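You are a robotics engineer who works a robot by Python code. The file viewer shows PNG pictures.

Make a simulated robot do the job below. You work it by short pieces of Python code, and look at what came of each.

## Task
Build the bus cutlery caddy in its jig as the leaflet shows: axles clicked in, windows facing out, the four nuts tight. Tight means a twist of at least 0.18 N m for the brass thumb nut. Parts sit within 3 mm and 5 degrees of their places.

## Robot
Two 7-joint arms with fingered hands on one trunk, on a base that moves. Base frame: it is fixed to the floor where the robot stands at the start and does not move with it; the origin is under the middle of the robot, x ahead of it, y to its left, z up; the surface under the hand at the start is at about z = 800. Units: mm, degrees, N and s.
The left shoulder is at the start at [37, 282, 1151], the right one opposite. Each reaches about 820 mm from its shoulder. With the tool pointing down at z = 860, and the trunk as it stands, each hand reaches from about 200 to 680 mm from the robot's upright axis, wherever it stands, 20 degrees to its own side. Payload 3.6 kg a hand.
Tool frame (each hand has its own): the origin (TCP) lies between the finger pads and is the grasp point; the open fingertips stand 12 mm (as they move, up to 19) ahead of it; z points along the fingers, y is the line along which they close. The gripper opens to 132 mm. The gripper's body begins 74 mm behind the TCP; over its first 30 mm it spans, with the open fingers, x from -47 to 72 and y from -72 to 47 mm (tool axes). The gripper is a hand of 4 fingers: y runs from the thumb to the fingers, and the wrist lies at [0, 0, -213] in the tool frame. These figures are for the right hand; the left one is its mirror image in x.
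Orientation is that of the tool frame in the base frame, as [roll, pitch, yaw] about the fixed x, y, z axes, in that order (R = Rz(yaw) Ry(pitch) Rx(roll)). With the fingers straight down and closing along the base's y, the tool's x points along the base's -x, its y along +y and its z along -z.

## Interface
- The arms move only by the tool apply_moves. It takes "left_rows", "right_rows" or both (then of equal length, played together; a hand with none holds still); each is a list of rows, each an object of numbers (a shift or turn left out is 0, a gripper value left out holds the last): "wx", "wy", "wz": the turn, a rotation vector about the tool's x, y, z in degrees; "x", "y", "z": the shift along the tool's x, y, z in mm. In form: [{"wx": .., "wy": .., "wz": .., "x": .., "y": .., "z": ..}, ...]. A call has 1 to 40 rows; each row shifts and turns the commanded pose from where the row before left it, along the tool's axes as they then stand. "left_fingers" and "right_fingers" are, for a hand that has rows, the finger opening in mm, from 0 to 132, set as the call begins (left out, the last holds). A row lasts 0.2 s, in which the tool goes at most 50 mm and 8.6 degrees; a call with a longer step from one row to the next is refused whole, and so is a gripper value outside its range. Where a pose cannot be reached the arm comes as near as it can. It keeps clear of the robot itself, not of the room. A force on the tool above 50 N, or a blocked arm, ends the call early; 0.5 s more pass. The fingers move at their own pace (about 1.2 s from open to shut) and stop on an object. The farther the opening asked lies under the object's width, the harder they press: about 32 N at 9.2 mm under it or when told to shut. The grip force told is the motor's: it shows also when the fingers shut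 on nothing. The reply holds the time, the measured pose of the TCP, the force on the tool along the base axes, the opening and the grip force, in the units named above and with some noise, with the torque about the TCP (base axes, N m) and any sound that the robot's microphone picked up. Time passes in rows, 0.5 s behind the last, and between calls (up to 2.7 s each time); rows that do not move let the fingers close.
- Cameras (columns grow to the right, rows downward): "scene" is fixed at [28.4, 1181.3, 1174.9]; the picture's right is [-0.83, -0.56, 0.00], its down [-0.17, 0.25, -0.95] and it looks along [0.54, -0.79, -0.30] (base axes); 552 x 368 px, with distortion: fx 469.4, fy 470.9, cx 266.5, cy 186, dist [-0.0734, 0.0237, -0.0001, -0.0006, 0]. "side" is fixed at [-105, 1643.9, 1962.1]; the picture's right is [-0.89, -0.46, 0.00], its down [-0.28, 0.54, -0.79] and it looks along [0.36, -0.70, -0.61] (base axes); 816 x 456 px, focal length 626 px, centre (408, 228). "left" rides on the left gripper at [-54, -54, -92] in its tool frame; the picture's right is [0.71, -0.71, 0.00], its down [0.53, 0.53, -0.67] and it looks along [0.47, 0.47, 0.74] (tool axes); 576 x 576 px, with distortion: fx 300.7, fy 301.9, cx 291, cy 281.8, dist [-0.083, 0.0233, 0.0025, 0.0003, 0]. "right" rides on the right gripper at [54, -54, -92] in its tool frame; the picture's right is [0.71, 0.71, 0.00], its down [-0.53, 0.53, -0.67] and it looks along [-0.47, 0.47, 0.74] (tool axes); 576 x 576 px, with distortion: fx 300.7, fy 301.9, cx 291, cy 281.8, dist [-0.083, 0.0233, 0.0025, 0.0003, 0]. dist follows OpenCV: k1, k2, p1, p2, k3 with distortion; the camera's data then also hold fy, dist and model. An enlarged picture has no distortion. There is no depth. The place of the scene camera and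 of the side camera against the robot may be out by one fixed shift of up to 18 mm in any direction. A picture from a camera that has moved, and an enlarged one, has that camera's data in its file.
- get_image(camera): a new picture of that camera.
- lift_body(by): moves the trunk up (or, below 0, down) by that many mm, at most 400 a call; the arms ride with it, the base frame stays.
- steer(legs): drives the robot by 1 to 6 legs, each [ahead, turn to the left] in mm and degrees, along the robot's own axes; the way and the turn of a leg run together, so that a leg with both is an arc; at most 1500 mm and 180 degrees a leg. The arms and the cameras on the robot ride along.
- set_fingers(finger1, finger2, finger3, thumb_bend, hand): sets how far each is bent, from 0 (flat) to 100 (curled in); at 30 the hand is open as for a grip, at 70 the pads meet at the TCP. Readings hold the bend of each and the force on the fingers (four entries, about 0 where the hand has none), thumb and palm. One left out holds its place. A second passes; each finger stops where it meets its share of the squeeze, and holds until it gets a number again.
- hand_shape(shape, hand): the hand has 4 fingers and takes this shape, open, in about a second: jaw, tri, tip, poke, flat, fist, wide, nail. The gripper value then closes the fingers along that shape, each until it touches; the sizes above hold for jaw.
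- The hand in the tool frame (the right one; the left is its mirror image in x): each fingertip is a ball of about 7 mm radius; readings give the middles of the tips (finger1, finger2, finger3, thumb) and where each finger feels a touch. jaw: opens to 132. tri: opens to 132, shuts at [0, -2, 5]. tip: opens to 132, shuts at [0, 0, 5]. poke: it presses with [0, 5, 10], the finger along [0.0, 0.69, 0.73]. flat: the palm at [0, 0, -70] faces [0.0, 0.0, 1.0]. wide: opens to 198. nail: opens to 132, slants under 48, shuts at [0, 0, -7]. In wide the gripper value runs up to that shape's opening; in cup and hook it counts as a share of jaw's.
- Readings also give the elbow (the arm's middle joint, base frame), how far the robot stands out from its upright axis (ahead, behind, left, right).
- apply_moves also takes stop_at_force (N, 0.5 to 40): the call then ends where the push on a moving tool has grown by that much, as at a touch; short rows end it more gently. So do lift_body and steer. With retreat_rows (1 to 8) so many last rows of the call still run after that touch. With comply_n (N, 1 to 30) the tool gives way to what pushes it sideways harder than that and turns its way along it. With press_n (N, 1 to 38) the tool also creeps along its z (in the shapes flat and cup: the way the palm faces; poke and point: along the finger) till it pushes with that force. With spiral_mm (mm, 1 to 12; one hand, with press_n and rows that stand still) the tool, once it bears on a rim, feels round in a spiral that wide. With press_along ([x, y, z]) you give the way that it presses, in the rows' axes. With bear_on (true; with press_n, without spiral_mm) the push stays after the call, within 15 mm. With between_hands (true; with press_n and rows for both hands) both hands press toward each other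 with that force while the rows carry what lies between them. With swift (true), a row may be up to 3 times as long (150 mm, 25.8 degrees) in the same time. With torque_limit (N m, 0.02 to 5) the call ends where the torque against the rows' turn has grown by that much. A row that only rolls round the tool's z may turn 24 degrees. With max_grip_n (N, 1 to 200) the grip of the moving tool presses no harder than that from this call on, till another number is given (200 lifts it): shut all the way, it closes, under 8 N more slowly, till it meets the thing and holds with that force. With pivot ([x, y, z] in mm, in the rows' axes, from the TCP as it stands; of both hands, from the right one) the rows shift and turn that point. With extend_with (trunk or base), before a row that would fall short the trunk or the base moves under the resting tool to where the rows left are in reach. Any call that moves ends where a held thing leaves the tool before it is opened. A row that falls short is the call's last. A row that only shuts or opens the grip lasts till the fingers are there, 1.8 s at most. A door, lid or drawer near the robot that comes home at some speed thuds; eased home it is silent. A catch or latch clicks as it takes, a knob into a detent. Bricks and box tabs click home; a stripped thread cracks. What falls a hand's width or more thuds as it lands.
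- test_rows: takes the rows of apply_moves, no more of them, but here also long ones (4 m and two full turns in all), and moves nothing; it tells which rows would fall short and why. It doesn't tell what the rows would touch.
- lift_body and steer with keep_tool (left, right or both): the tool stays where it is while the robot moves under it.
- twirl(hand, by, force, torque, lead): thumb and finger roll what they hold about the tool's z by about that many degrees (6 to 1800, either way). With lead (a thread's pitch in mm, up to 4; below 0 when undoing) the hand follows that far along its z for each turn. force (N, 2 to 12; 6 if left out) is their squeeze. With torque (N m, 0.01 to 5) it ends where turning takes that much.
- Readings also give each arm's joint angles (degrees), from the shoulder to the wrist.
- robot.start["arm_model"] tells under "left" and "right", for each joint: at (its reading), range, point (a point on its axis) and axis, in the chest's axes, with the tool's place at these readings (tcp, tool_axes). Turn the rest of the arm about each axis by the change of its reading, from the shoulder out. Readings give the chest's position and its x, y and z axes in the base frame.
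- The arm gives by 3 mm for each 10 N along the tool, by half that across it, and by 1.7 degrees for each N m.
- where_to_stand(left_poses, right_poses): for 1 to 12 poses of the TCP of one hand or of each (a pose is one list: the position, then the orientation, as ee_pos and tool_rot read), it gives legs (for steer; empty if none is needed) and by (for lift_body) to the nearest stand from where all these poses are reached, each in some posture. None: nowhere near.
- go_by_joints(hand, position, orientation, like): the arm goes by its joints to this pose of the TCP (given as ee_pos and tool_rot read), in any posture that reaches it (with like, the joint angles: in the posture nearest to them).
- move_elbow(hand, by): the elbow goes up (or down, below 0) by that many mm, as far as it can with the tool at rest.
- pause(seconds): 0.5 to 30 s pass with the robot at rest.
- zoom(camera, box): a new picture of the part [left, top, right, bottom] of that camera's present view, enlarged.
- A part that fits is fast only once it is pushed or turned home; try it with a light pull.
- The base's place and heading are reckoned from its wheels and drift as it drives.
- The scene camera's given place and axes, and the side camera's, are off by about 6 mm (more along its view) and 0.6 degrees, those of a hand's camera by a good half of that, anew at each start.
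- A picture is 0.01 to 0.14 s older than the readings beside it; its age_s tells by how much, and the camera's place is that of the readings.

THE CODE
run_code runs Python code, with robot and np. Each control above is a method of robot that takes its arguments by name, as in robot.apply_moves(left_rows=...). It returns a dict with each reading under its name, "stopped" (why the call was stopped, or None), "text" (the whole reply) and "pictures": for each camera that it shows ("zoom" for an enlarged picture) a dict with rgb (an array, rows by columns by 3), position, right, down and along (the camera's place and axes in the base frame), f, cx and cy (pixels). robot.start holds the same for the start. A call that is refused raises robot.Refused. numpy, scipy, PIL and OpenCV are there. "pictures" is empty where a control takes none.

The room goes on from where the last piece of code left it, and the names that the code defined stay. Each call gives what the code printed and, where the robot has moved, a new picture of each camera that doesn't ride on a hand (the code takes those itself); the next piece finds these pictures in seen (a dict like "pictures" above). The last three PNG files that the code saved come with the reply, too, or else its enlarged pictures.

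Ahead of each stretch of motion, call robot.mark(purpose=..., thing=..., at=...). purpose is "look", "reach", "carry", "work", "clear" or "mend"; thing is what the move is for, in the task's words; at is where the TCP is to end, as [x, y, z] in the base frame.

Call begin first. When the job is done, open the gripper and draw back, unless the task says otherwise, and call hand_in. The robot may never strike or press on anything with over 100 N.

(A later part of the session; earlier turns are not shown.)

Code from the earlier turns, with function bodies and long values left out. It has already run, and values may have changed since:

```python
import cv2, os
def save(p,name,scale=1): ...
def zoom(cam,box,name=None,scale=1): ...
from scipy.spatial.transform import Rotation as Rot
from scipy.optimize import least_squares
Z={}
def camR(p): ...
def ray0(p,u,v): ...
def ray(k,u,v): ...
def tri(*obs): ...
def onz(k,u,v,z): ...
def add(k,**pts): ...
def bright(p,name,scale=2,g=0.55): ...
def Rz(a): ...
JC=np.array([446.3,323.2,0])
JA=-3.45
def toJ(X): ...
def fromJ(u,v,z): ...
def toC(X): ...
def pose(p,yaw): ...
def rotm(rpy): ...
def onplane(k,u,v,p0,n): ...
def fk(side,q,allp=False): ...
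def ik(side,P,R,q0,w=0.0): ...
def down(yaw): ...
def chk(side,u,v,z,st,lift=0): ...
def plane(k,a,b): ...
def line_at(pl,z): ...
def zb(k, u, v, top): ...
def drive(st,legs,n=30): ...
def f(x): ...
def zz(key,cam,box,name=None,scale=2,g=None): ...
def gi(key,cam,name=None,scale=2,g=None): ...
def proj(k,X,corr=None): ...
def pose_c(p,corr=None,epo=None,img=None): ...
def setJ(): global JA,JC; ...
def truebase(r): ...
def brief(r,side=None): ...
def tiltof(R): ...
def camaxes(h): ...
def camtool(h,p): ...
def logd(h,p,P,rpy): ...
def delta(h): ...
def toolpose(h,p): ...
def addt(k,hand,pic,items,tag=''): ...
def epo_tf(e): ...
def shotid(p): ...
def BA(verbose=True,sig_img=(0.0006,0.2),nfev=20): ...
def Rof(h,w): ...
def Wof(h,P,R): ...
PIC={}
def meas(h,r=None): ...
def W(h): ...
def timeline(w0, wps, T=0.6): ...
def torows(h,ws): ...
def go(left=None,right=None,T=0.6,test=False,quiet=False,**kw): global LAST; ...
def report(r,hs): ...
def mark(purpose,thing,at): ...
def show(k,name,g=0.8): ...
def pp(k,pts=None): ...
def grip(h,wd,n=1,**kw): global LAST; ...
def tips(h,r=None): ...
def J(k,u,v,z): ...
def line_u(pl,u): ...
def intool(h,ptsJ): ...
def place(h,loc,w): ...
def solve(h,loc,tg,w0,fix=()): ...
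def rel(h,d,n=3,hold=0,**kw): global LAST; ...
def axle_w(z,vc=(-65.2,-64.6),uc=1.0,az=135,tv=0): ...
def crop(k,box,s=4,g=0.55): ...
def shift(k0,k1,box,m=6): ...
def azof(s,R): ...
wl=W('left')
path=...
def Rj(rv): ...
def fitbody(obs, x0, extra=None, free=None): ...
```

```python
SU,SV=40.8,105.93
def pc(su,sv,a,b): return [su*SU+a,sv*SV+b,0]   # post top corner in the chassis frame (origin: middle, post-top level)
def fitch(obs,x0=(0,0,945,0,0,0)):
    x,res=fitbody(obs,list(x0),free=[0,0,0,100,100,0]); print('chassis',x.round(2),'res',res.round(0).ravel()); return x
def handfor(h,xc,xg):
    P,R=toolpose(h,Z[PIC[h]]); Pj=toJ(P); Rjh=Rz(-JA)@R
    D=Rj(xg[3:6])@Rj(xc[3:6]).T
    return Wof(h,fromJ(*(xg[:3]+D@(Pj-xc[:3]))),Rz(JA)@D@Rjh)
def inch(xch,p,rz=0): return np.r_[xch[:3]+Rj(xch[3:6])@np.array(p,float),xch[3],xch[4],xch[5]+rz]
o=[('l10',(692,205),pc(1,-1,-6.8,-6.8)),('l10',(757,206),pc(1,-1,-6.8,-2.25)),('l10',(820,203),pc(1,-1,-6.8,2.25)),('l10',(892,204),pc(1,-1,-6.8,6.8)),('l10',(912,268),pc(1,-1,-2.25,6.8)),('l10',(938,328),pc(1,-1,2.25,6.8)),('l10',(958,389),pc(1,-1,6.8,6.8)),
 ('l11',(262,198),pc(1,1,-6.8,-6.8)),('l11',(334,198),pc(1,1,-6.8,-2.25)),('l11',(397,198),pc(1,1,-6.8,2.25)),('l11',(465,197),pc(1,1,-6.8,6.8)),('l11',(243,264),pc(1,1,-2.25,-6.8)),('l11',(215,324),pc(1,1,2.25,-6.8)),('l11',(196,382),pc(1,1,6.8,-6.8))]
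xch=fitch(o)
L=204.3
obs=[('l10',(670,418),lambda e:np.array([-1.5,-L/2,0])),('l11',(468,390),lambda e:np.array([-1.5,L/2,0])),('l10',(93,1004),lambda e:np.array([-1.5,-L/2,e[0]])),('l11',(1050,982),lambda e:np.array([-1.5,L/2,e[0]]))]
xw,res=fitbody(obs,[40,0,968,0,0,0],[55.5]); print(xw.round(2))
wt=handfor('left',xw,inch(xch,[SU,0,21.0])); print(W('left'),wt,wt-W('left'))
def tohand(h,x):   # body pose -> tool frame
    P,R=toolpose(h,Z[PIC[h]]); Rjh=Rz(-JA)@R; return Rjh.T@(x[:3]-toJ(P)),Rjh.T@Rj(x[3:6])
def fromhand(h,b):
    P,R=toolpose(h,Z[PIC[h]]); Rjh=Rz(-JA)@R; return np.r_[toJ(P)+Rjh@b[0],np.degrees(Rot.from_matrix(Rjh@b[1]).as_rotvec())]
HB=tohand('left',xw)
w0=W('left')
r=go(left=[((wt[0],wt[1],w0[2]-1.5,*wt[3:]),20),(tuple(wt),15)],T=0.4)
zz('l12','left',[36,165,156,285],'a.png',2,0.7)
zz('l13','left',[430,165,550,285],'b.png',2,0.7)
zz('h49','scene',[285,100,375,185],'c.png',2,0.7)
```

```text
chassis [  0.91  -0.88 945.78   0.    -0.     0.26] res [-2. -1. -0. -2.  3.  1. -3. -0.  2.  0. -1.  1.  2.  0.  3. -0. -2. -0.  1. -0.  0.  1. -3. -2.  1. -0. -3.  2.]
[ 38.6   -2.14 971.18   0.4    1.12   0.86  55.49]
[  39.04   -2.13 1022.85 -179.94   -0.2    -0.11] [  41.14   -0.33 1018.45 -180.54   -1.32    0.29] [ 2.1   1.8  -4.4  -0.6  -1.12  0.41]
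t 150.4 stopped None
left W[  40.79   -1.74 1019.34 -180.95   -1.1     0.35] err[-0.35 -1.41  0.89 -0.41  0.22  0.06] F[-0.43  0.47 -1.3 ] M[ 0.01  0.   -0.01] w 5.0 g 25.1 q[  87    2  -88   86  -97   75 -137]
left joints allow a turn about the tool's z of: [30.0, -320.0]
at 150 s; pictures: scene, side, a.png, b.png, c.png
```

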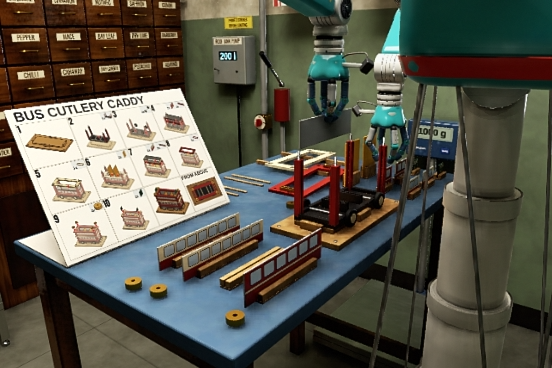

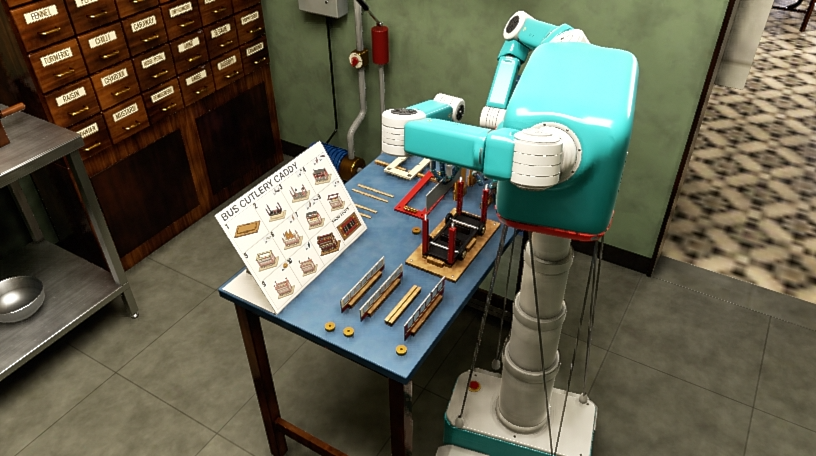

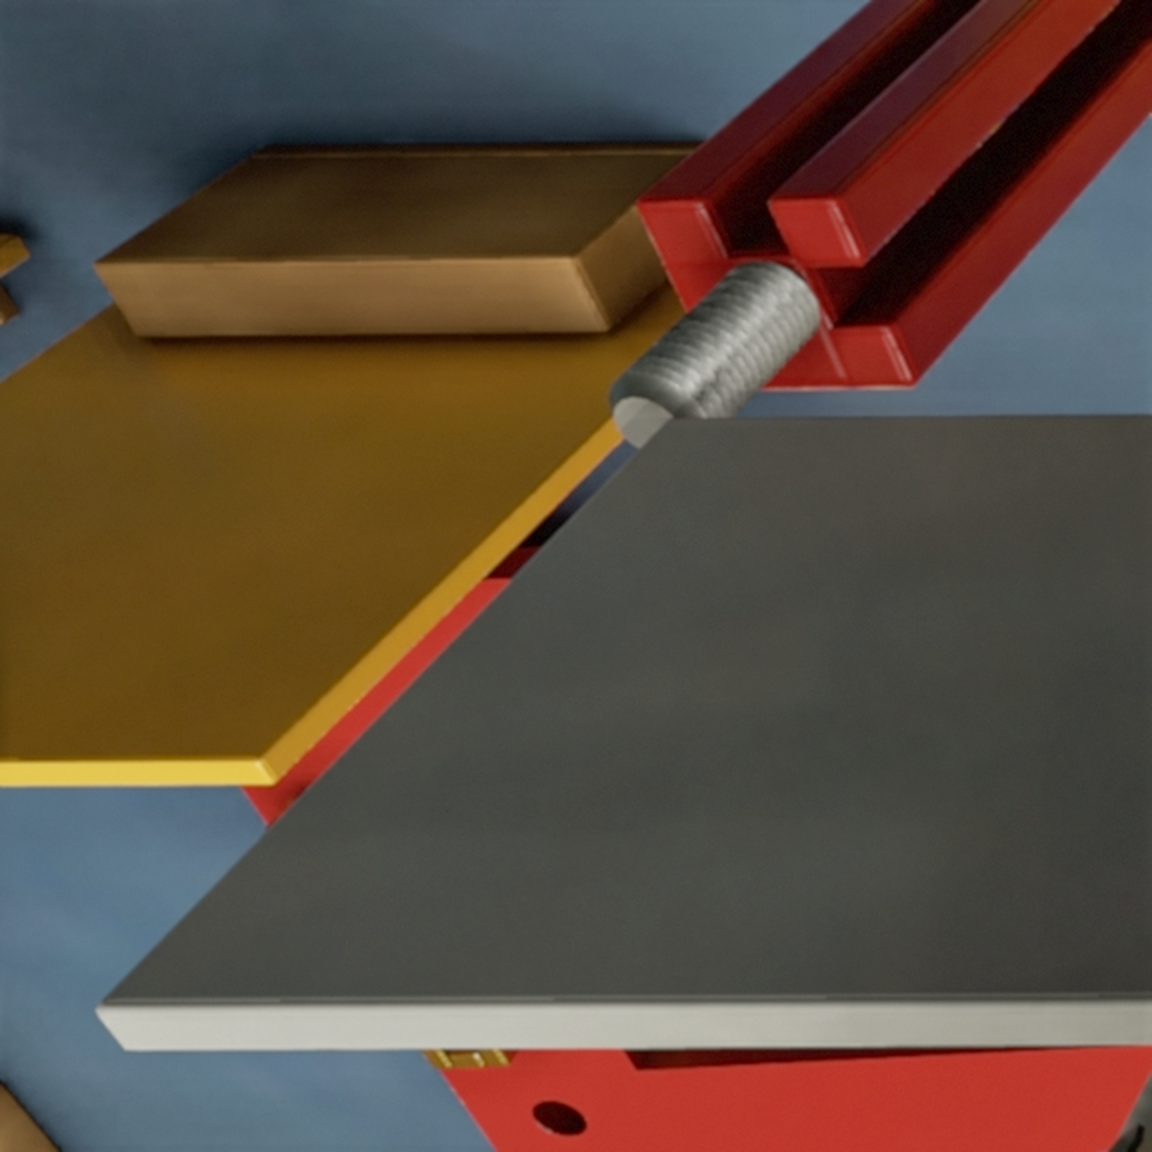

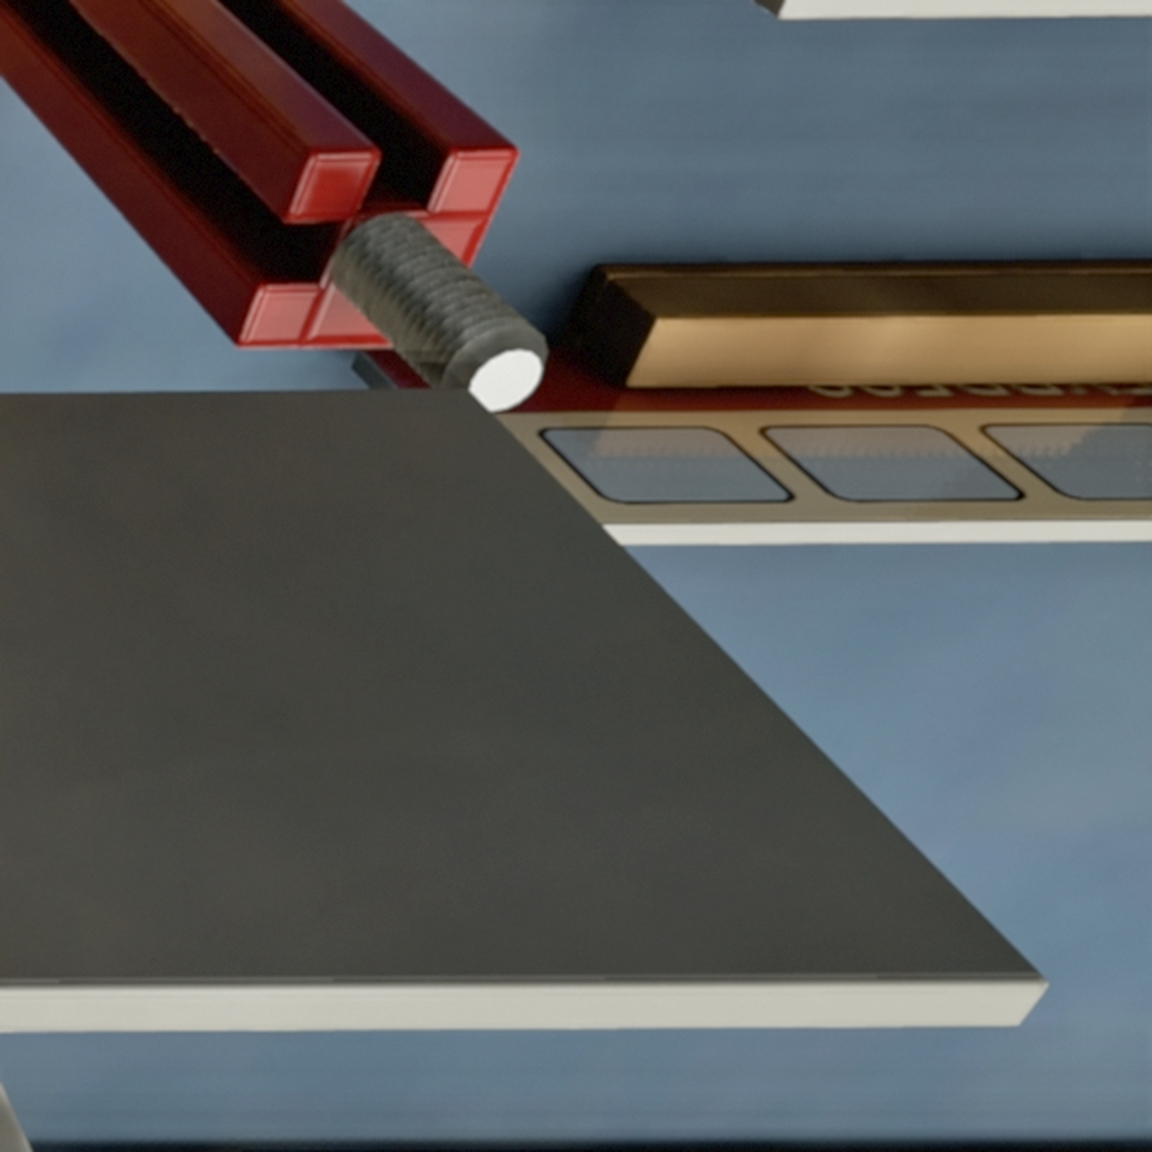

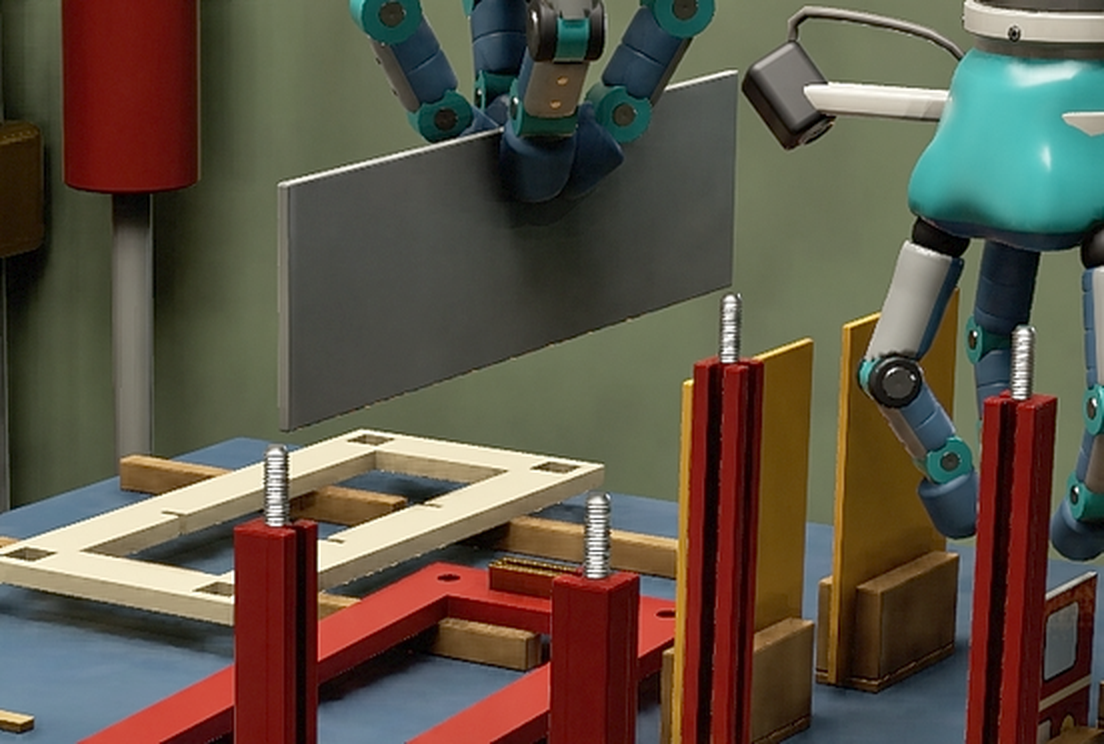

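```python
def rect(k,xb,c,half,s=16,ax=((1,0,0),(0,1,0))):
    # top view (body frame xb) round body point c
    a=np.arange(-half[0]*s,half[0]*s+1)/s; b=np.arange(-half[1]*s,half[1]*s+1)/s
    A,B=np.meshgrid(a,b,indexing='ij'); Pm=np.array(c,float)+A.reshape(-1,1)*np.array(ax[0])+B.reshape(-1,1)*np.array(ax[1])
    Pj=xb[:3]+Pm@Rj(xb[3:6]).T; X=np.c_[JC[0]+Pj[:,0]*np.cos(np.radians(JA))-Pj[:,1]*np.sin(np.radians(JA)),JC[1]+Pj[:,0]*np.sin(np.radians(JA))+Pj[:,1]*np.cos(np.radians(JA)),Pj[:,2]]
    uv=(proj(k,X)+0.5)/Z[k]['scale']-0.5
    im=((Z[k]['rgb']/255.)**0.6).astype(np.float32)
    return cv2.remap(im,uv[:,0].reshape(A.shape).astype(np.float32),uv[:,1].reshape(A.shape).astype(np.float32),cv2.INTER_CUBIC,borderMode=cv2.BORDER_REPLICATE)
print(JC,JA,fromJ(10,20,30))
def track(pairs,x0,xg=None,m=4,s=16):
    # pairs: (old key,new key,centre in body frame,half size); x0 body pose in the old pictures
    xg=np.array(x0 if xg is None else xg,float)
    for it in range(2):
        o=[];q=[]
        for k0,k1,c,hf in pairs:
            t=rect(k0,x0,c,hf,s); im=rect(k1,xg,c,(hf[0]+m,hf[1]+m),s)
            cc=cv2.matchTemplate(im,t,cv2.TM_CCOEFF_NORMED); _,mx,_,loc=cv2.minMaxLoc(cc); d=np.array([loc[1],loc[0]])/s-m; q.append(round(mx,2))
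            o.append((k1,proj(k1,fromJ(*(xg[:3]+Rj(xg[3:6])@(np.array(c)+np.r_[d,0])))),c))
        xg,res=fitbody(o,list(xg*[1,1,1,0,0,1]),free=[0,0,0,100,100,0])
    print('chassis',xg.round(2),'match',q); return xg
x1=track([('l10','l12',pc(1,-1,-5,0),(3,8)),('l11','l13',pc(1,1,-5,0),(3,8))],xch)
o=[('l12',(638,202),pc(1,-1,-6.8,-6.8)),('l12',(768,199),pc(1,-1,-6.8,2.25)),('l12',(840,199),pc(1,-1,-6.8,6.8)),('l12',(865,265),pc(1,-1,-2.25,6.8)),('l12',(893,325),pc(1,-1,2.25,6.8)),('l12',(915,386),pc(1,-1,6.8,6.8)),
 ('l13',(307,152),pc(1,1,-6.8,-6.8)),('l13',(381,151),pc(1,1,-6.8,-2.25)),('l13',(447,150),pc(1,1,-6.8,2.25)),('l13',(519,149),pc(1,1,-6.8,6.8)),('l13',(281,221),pc(1,1,-2.25,-6.8)),('l13',(256,285),pc(1,1,2.25,-6.8)),('l13',(235,346),pc(1,1,6.8,-6.8))]
x2=fitch(o)
xw=fromhand('left',HB)
def relch(xch,xw): 
    R=Rj(xch[3:6]); return np.r_[R.T@(xw[:3]-xch[:3]),np.degrees(Rot.from_matrix(R.T@Rj(xw[3:6])).as_rotvec())]
print(relch(x2,xw).round(2))
```

```text
[453.27 323.89   0.  ] -3.7225239210243384 [464.55 343.2   30.  ]
chassis [  0.28  -2.22 946.46   0.     0.     0.21] match [0.97, 0.99]
chassis [  0.25  -2.28 946.49   0.    -0.     0.21] res [-1. -0.  2.  1. -2. -0.  0. -1. -1.  1.  2.  1.  1.  0. -2.  0.  1.  0.  0.  0.  1. -1.  1. -1. -2.  1.]
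[40.92 -0.02 21.18 -0.05  0.22 -0.36]
at 150 s; pictures: none, as the robot has not moved
```

```python
xch=x1; K=['l12','l13']; NS=[20]
def shots(h,boxes,files=(None,None),g=0.7):
    ks=[]
    for b,f in zip(boxes,files):
        NS[0]+=1; k='%s_%d'%(h[0],NS[0]); zz(k,h,b,f,2,g); ks.append(k)
    return ks
BL=([36,165,156,285],[430,165,550,285])
wt=handfor('left',fromhand('left',HB),inch(xch,[SU,0,3.0])); print(wt-W('left'))
w0=W('left')
r=go(left=[((wt[0],wt[1],w0[2]-3,*wt[3:]),15),(tuple(wt),22)],T=0.4,stop_at_force=2.5)
K2=shots('left',BL,('a.png','b.png'))
x1=track([(K[0],K2[0],pc(1,-1,-5,0),(3,8)),(K[1],K2[1],pc(1,1,-5,0),(3,8))],xch)
print(relch(x1,fromhand('left',HB)).round(2))
```

```text
[ -0.28   0.04 -18.2    0.36  -0.22  -0.05]
t 152.3 stopped None
left W[  40.82   -2.15 1000.85 -180.54   -1.53    0.09] err[ 0.32 -0.45 -0.29  0.05 -0.21 -0.21] F[-0.18 -0.31 -0.4 ] M[-0.    0.01  0.01] w 5.0 g 25.0 q[  86    1  -90   84  -99   74 -137]
left joints allow a turn about the tool's z of: [30.0, -320.0]
chassis [  0.63  -3.13 946.33  -0.     0.     0.12] match [0.85, 0.95]
[40.96  0.71  2.84  0.21 -0.21  0.14]
at 152 s; pictures: scene, side, a.png, b.png
```

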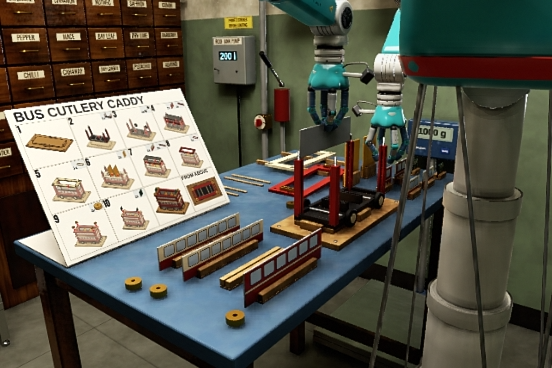

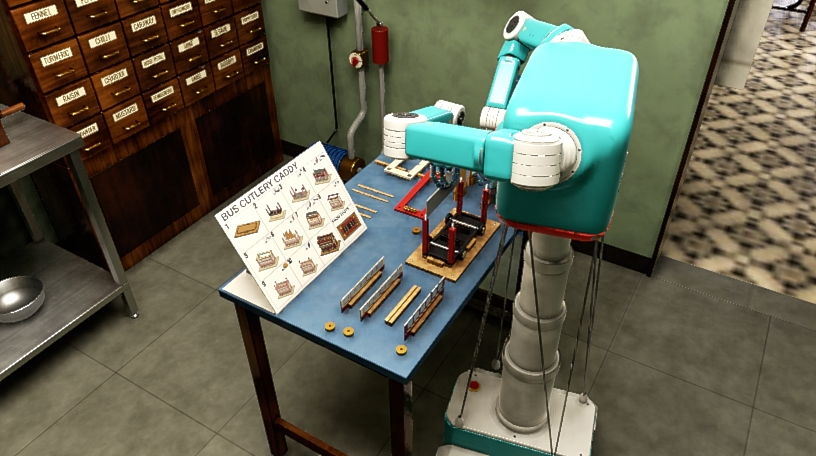

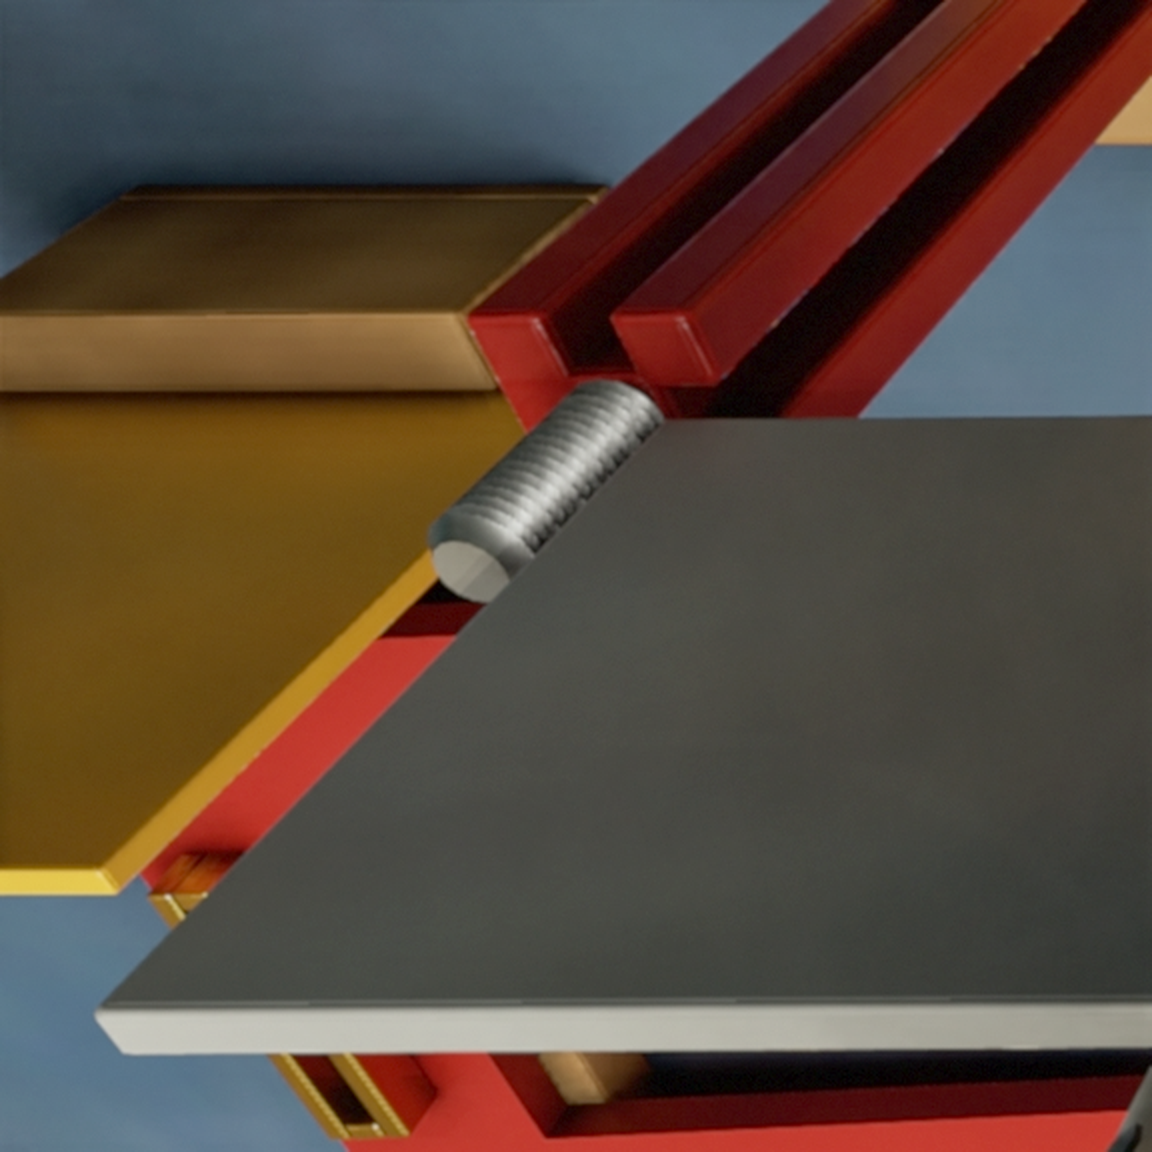

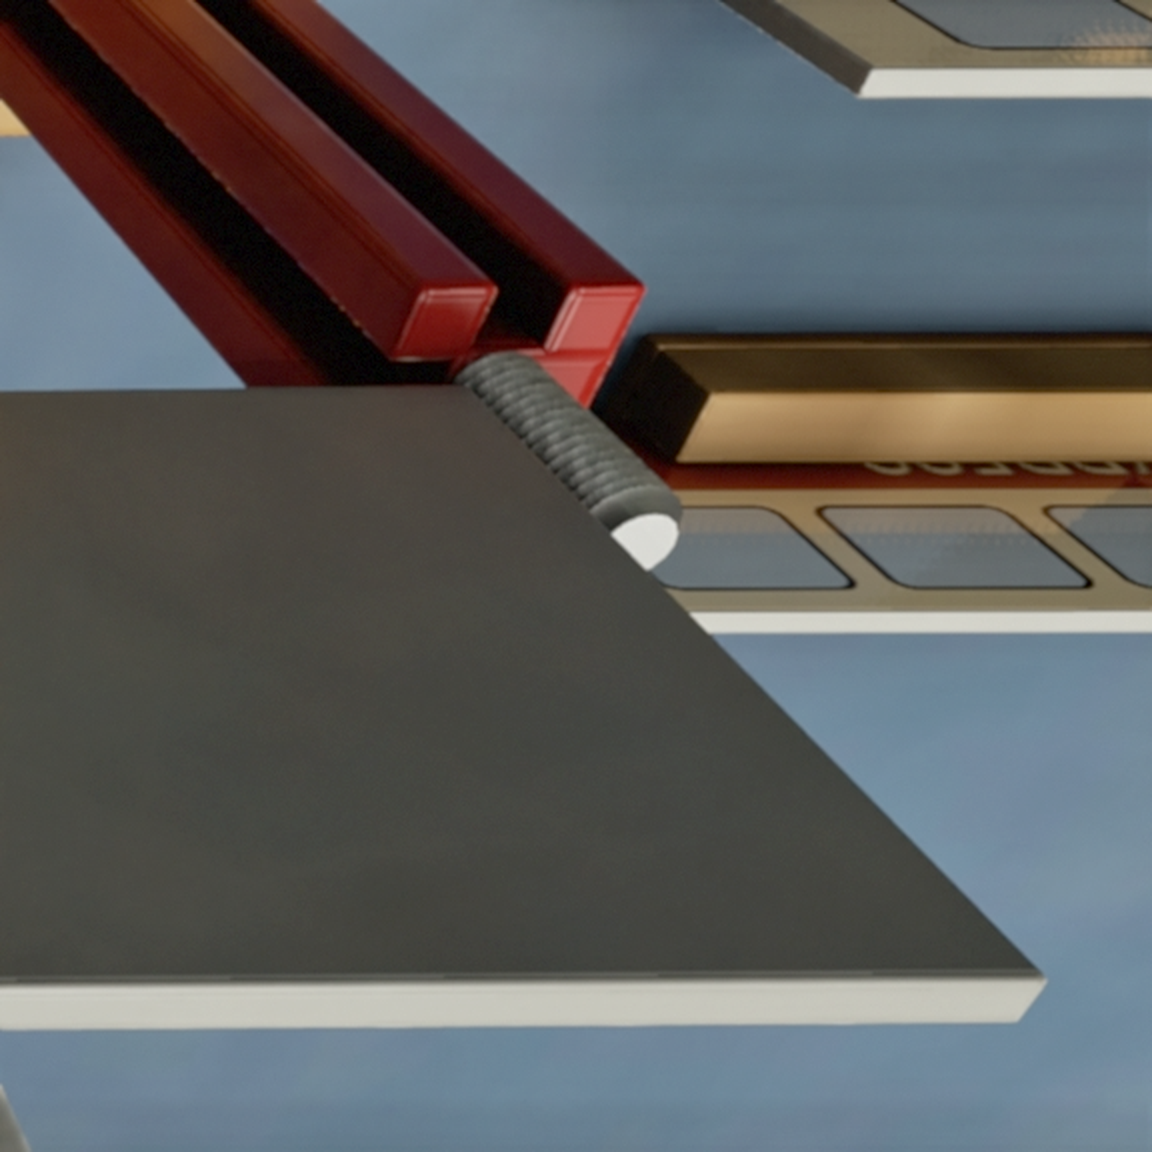

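```python
xch=x1; K=K2
w0=W('left'); wa=w0+np.array([-0.1,-0.55,-2,-0.15,0.1,0.1]); wb=wa+np.array([0,0,-6,0,0,0]); wc=wa+np.array([0,0,-104,0,0,0]); wd=wa+np.array([0,0,-114,0,0,0])
r=go(left=[(tuple(wa),8),(tuple(wb),12),(tuple(wc),25),(tuple(wd),10)],T=0.4,stop_at_force=3)
show(PIC['left'],'a.png',0.7)
zz('h50','scene',[280,130,392,255],'b.png',2,0.7)
```

```text
t 158.5 stopped stopped in row 29 (left hand): the force on the tool changed by as much as was asked; the commanded pose now lies on the row's line, as far along as the tool got
left W[  39.82   -2.98  889.86 -180.37   -1.45    0.08] err[-0.9  -0.28  5.02  0.32 -0.02 -0.11] F[ 0.02  1.2  -0.9 ] M[ 0.03 -0.05 -0.05] w 4.9 g 25.0 q[  75   -6 -100   69 -105   65 -142]
left joints allow a turn about the tool's z of: [30.0, -240.0]
stopped in row 29 (left hand): the force on the tool changed by as much as was asked; the commanded pose now lies on the row's line, as far along as the tool got
at 158 s; pictures: scene, side, a.png, b.png
```

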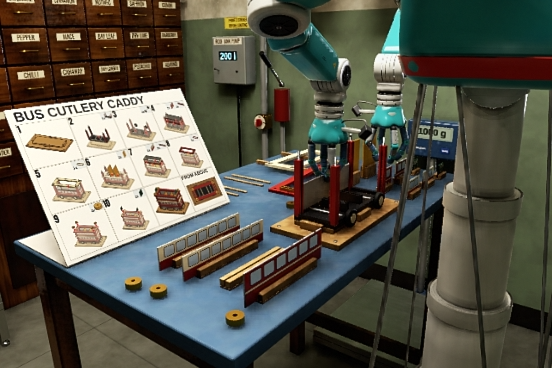

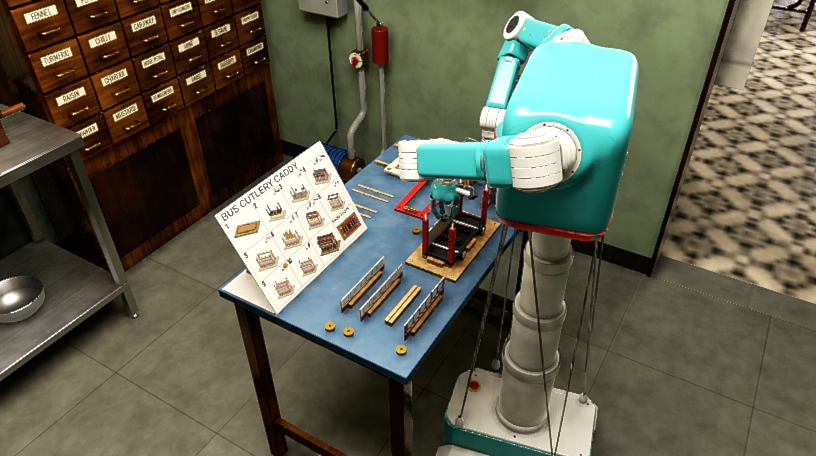

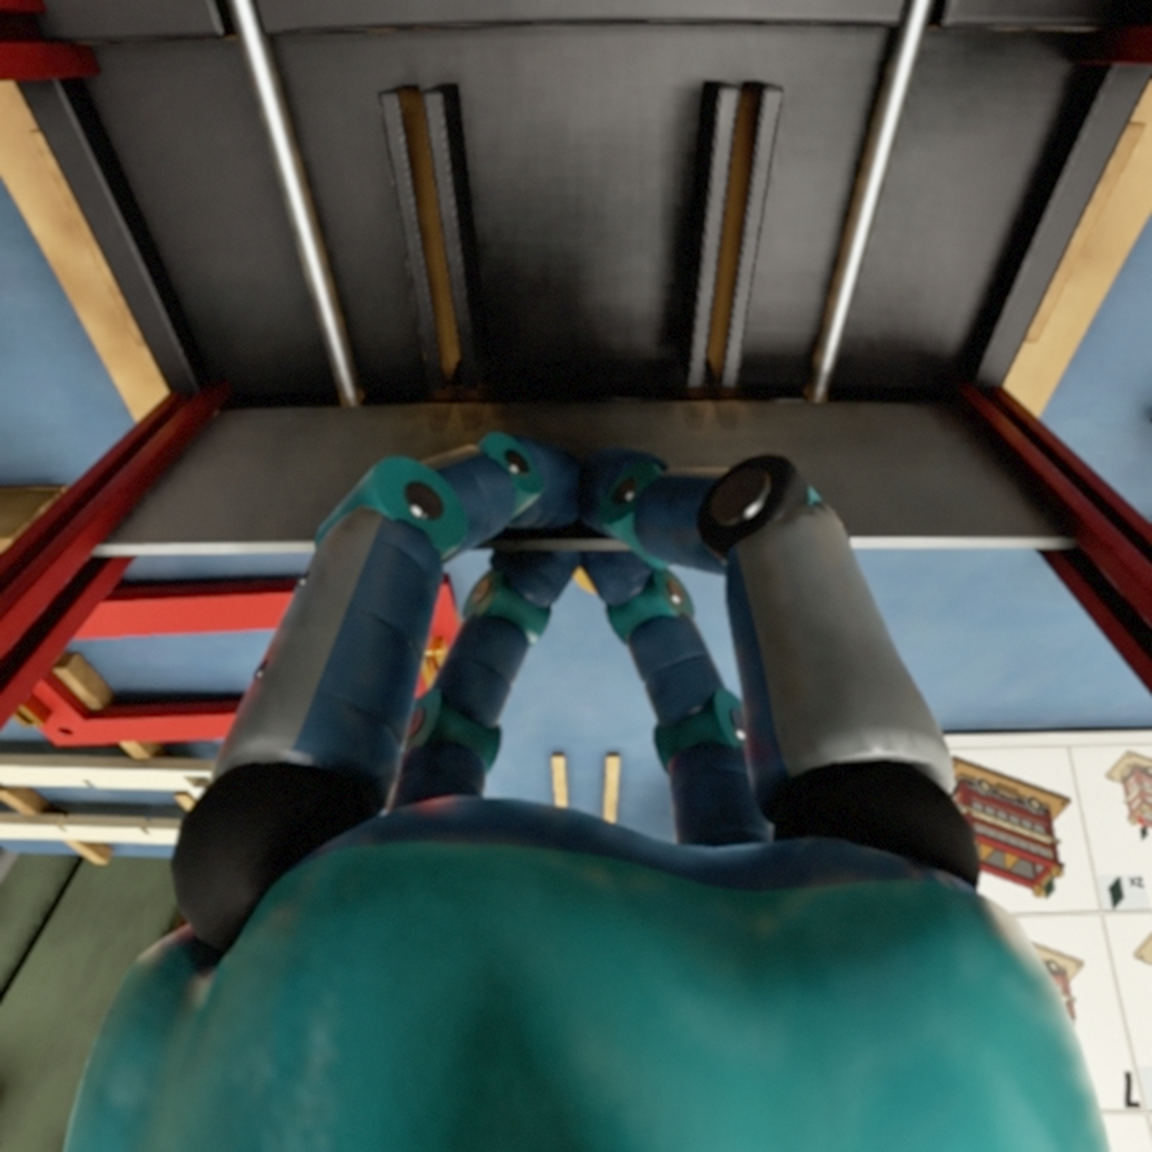

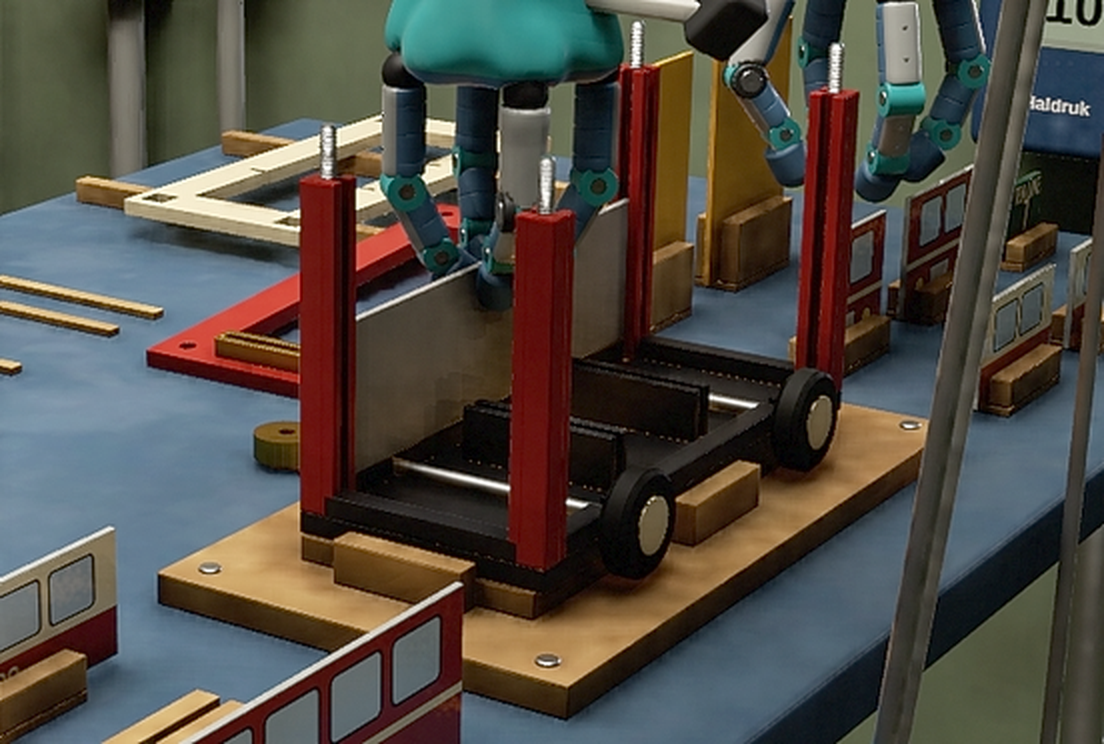

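```python
mark('clear','lower long wall',(40,0,990))
r=grip('left',33)
zz('h51','scene',[290,180,382,241],'b.png',2,0.6)
w=W('left')
path=[((w[0],w[1],915,w[3],w[4],w[5]),70),((w[0]-5,w[1]+5,1000,-180),160),((-30,150,1000,-180),200),((-66,290,950,-180),180),((-69.5,299,893,-180),90)]
go(left=path,test=True)
mark('reach','second lower long wall',(-69.5,299,856.5))
r=go(left=path)
show(PIC['left'],'a.png',0.7)
```

```text
t 159.7 stopped None
left W[  40.2    -2.35  891.22 -180.47   -1.44    0.13] err[-0.52  0.35  6.37  0.22 -0.01 -0.06] F[ 0.19  0.11 -0.2 ] M[-0.    0.04  0.03] w 34.9 g 0.0 q[  75   -6 -100   70 -105   65 -142]
left joints allow a turn about the tool's z of: [30.0, -240.0]
tips [[-22.9, -0.4, 5.5], [-1.1, 24.2, 4.8], [24.3, 0.1, 5.2], [-1.0, -23.1, 4.7]] forces [0.1, 0.0, 0.1, 0.1, 0.0, 0.0] bend [60.0, 60.0, 60.0, 59.0] {}
19 rows
every row is in reach
left fingertips at the last pose, as now bent (base frame): [[387.0, 613.0, 887.0], [420.0, 610.0, 887.0], [423.0, 644.0, 887.0], [390.0, 646.0, 887.0]]
t 163.8 stopped None
left W[ -69.22  298.77  890.78 -180.2    -0.25   -0.05] err[ 0.28 -0.23 -2.22 -0.2  -0.25 -0.05] F[-0.21  0.09 -0.3 ] M[ 0.   -0.02  0.02] w 34.2 g 0.0 q[  68   48 -112  122 -129   57 -135]
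left joints allow a turn about the tool's z of: [70.0, -360.0]
at 164 s; pictures: scene, side, b.png, a.png
```

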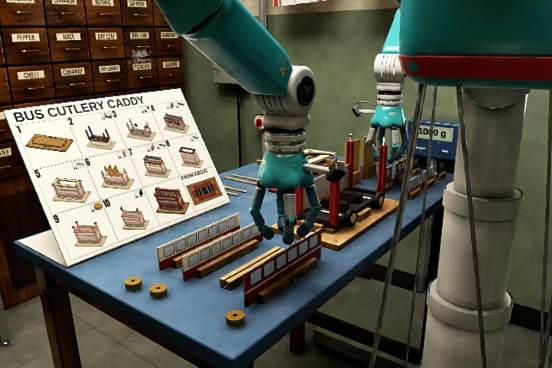

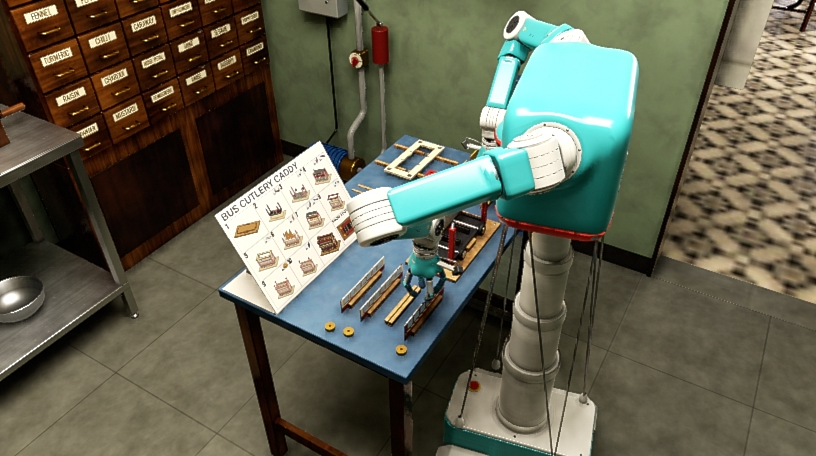

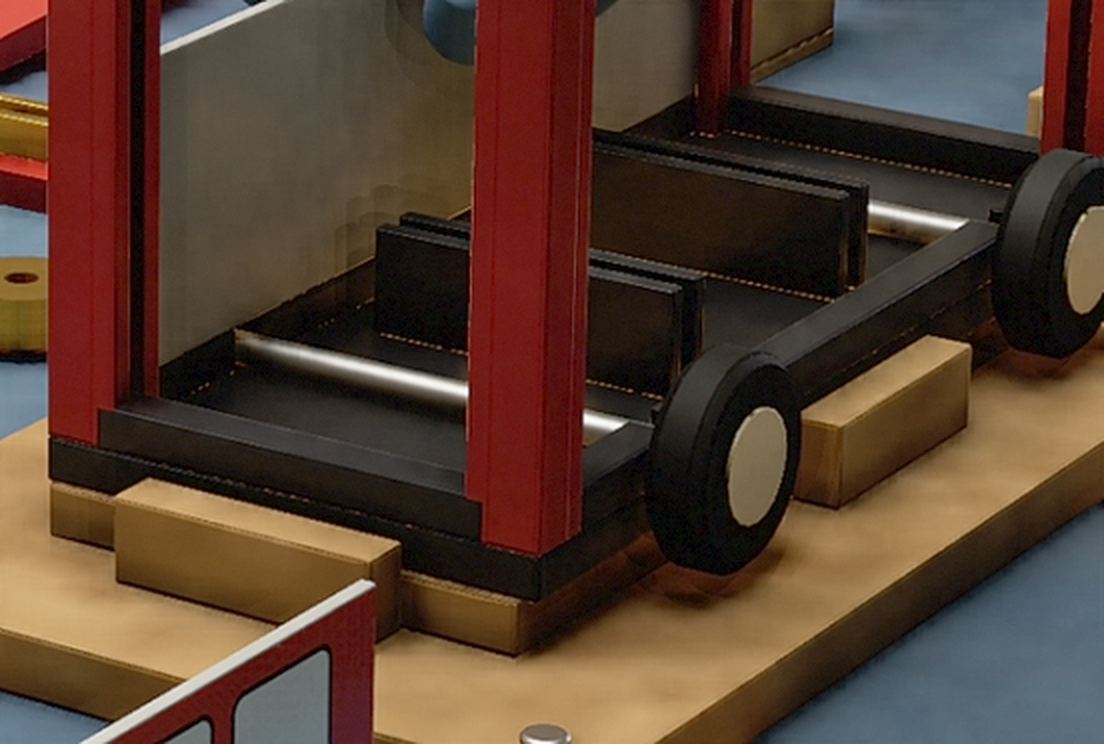

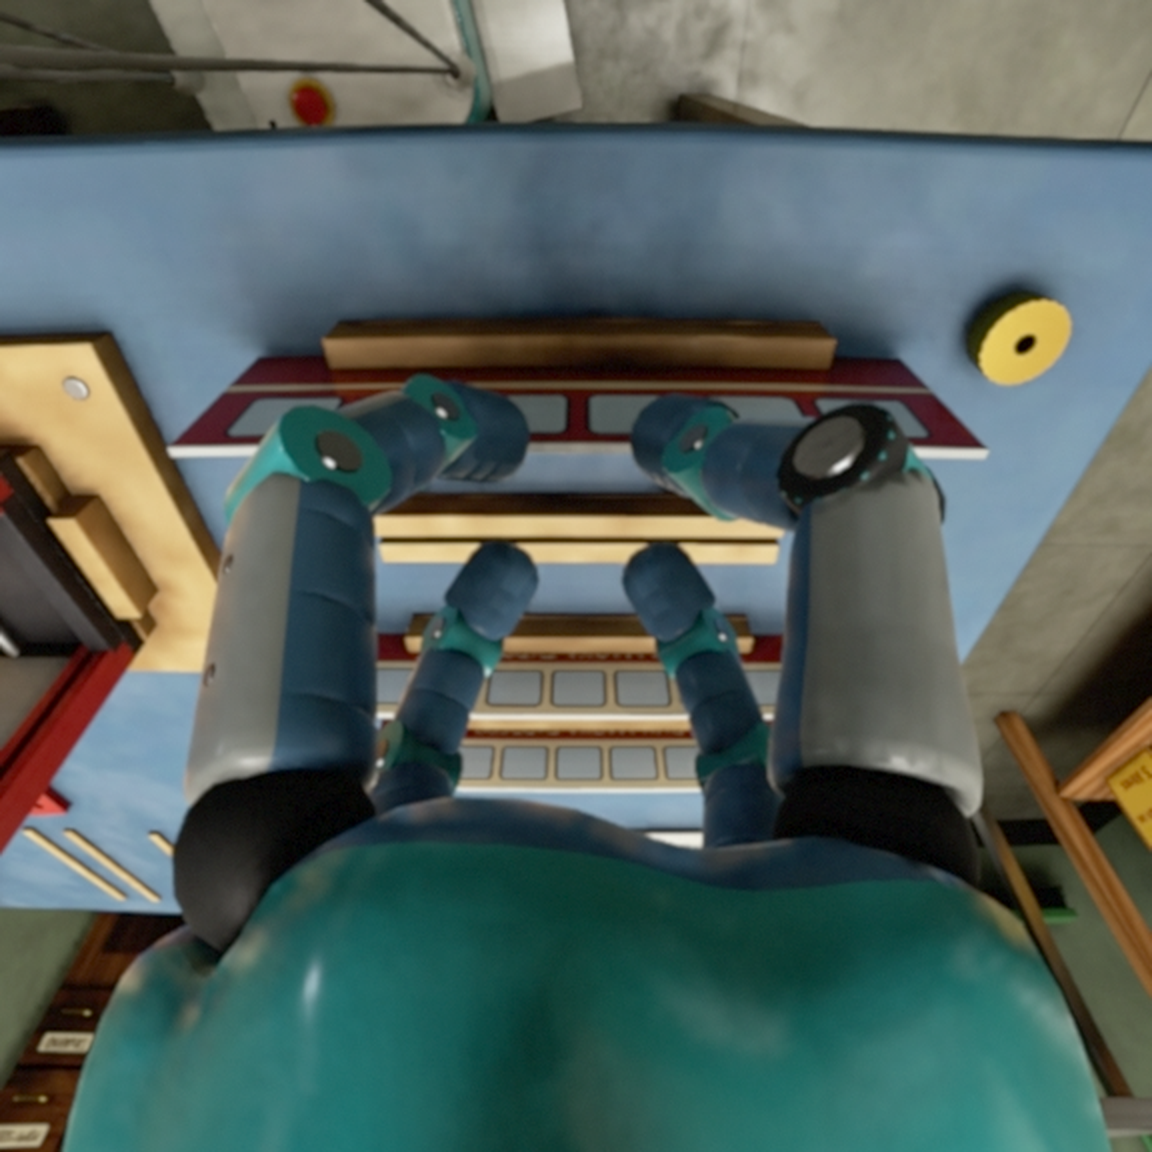

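```python
k=PIC['left']; L=204.3
def wallobs(ks,pts,sgn,L,H=None):
    # pts: bottom-left,bottom-right,top-left,top-right of the face toward the camera; wall frame: x normal, y along, z up; sgn=-1: camera on the -x side (picture right = +y)
    out=[]
    for k,p,(a,t) in zip(ks,pts,[(-1,0),(1,0),(-1,1),(1,1)]):
        if p is None: continue
        out.append((k,p,(lambda e,a=a,t=t:np.array([1.5*sgn,-sgn*a*L/2,t*(e[0] if H is None else H)]))))
    return out
xw,res=fitbody(wallobs([k]*4,[(260,357),(899,359),(168,446),(988,448)],-1,L,55.5),[-69,299,803,0,0,0],free=[0,0,0,3,3,0]); print(xw.round(2),res.round(1).ravel(),W('left'))
top=xw[:3]+Rj(xw[3:6])@np.array([0,0,55.5]); print(top)
r=go(left=[((top[0],top[1],top[2]-2,-180+xw[5],0,0),45)],T=0.5)
r=grip('left',0,max_grip_n=25)
show(PIC['left'],'a.png',0.7)
```

```text
[-68.61 297.53 802.61   0.04  -0.39  -0.26] [-0.6 -0.3  0.2 -0.6  0.5  0.2 -0.2  0.5] [ -69.22  298.77  890.78 -180.2    -0.25   -0.05]
[-68.99 297.5  858.11]
t 165.5 stopped None
left W[ -68.14  296.34  856.32 -180.05    0.19    0.3 ] err[ 0.85 -1.16  0.21  0.21  0.19  0.3 ] F[ 0.14 -0.59  0.7 ] M[ 0.04  0.01 -0.01] w 34.2 g 0.1 q[  64   45 -113  116 -131   54 -136]
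left joints allow a turn about the tool's z of: [70.0, -360.0]
t 167.0 stopped None
left W[ -68.    296.61  856.36 -180.04    0.18    0.28] err[ 0.99 -0.88  0.26  0.22  0.18  0.28] F[-0.15 -0.71 -0.6 ] M[0.02 0.   0.  ] w 3.3 g 25.4 q[  64   45 -113  116 -131   54 -136]
left joints allow a turn about the tool's z of: [70.0, -360.0]
tips [[-7.2, -0.5, 4.3], [-0.2, 8.2, 5.7], [8.0, 0.7, 4.9], [0.1, -7.2, 5.0]] forces [14.4, 13.2, 13.7, 0.0, 14.0, 0.0] bend [70.0, 70.0, 70.0, 69.0] {'left_touch': [[-5.4, 2.2, 5.1], [-2.5, 5.4, 5.1], [5.0, -1.8, 4.6], [2.3, -4.5, 4.7]]}
at 167 s; pictures: scene, side, a.png
```

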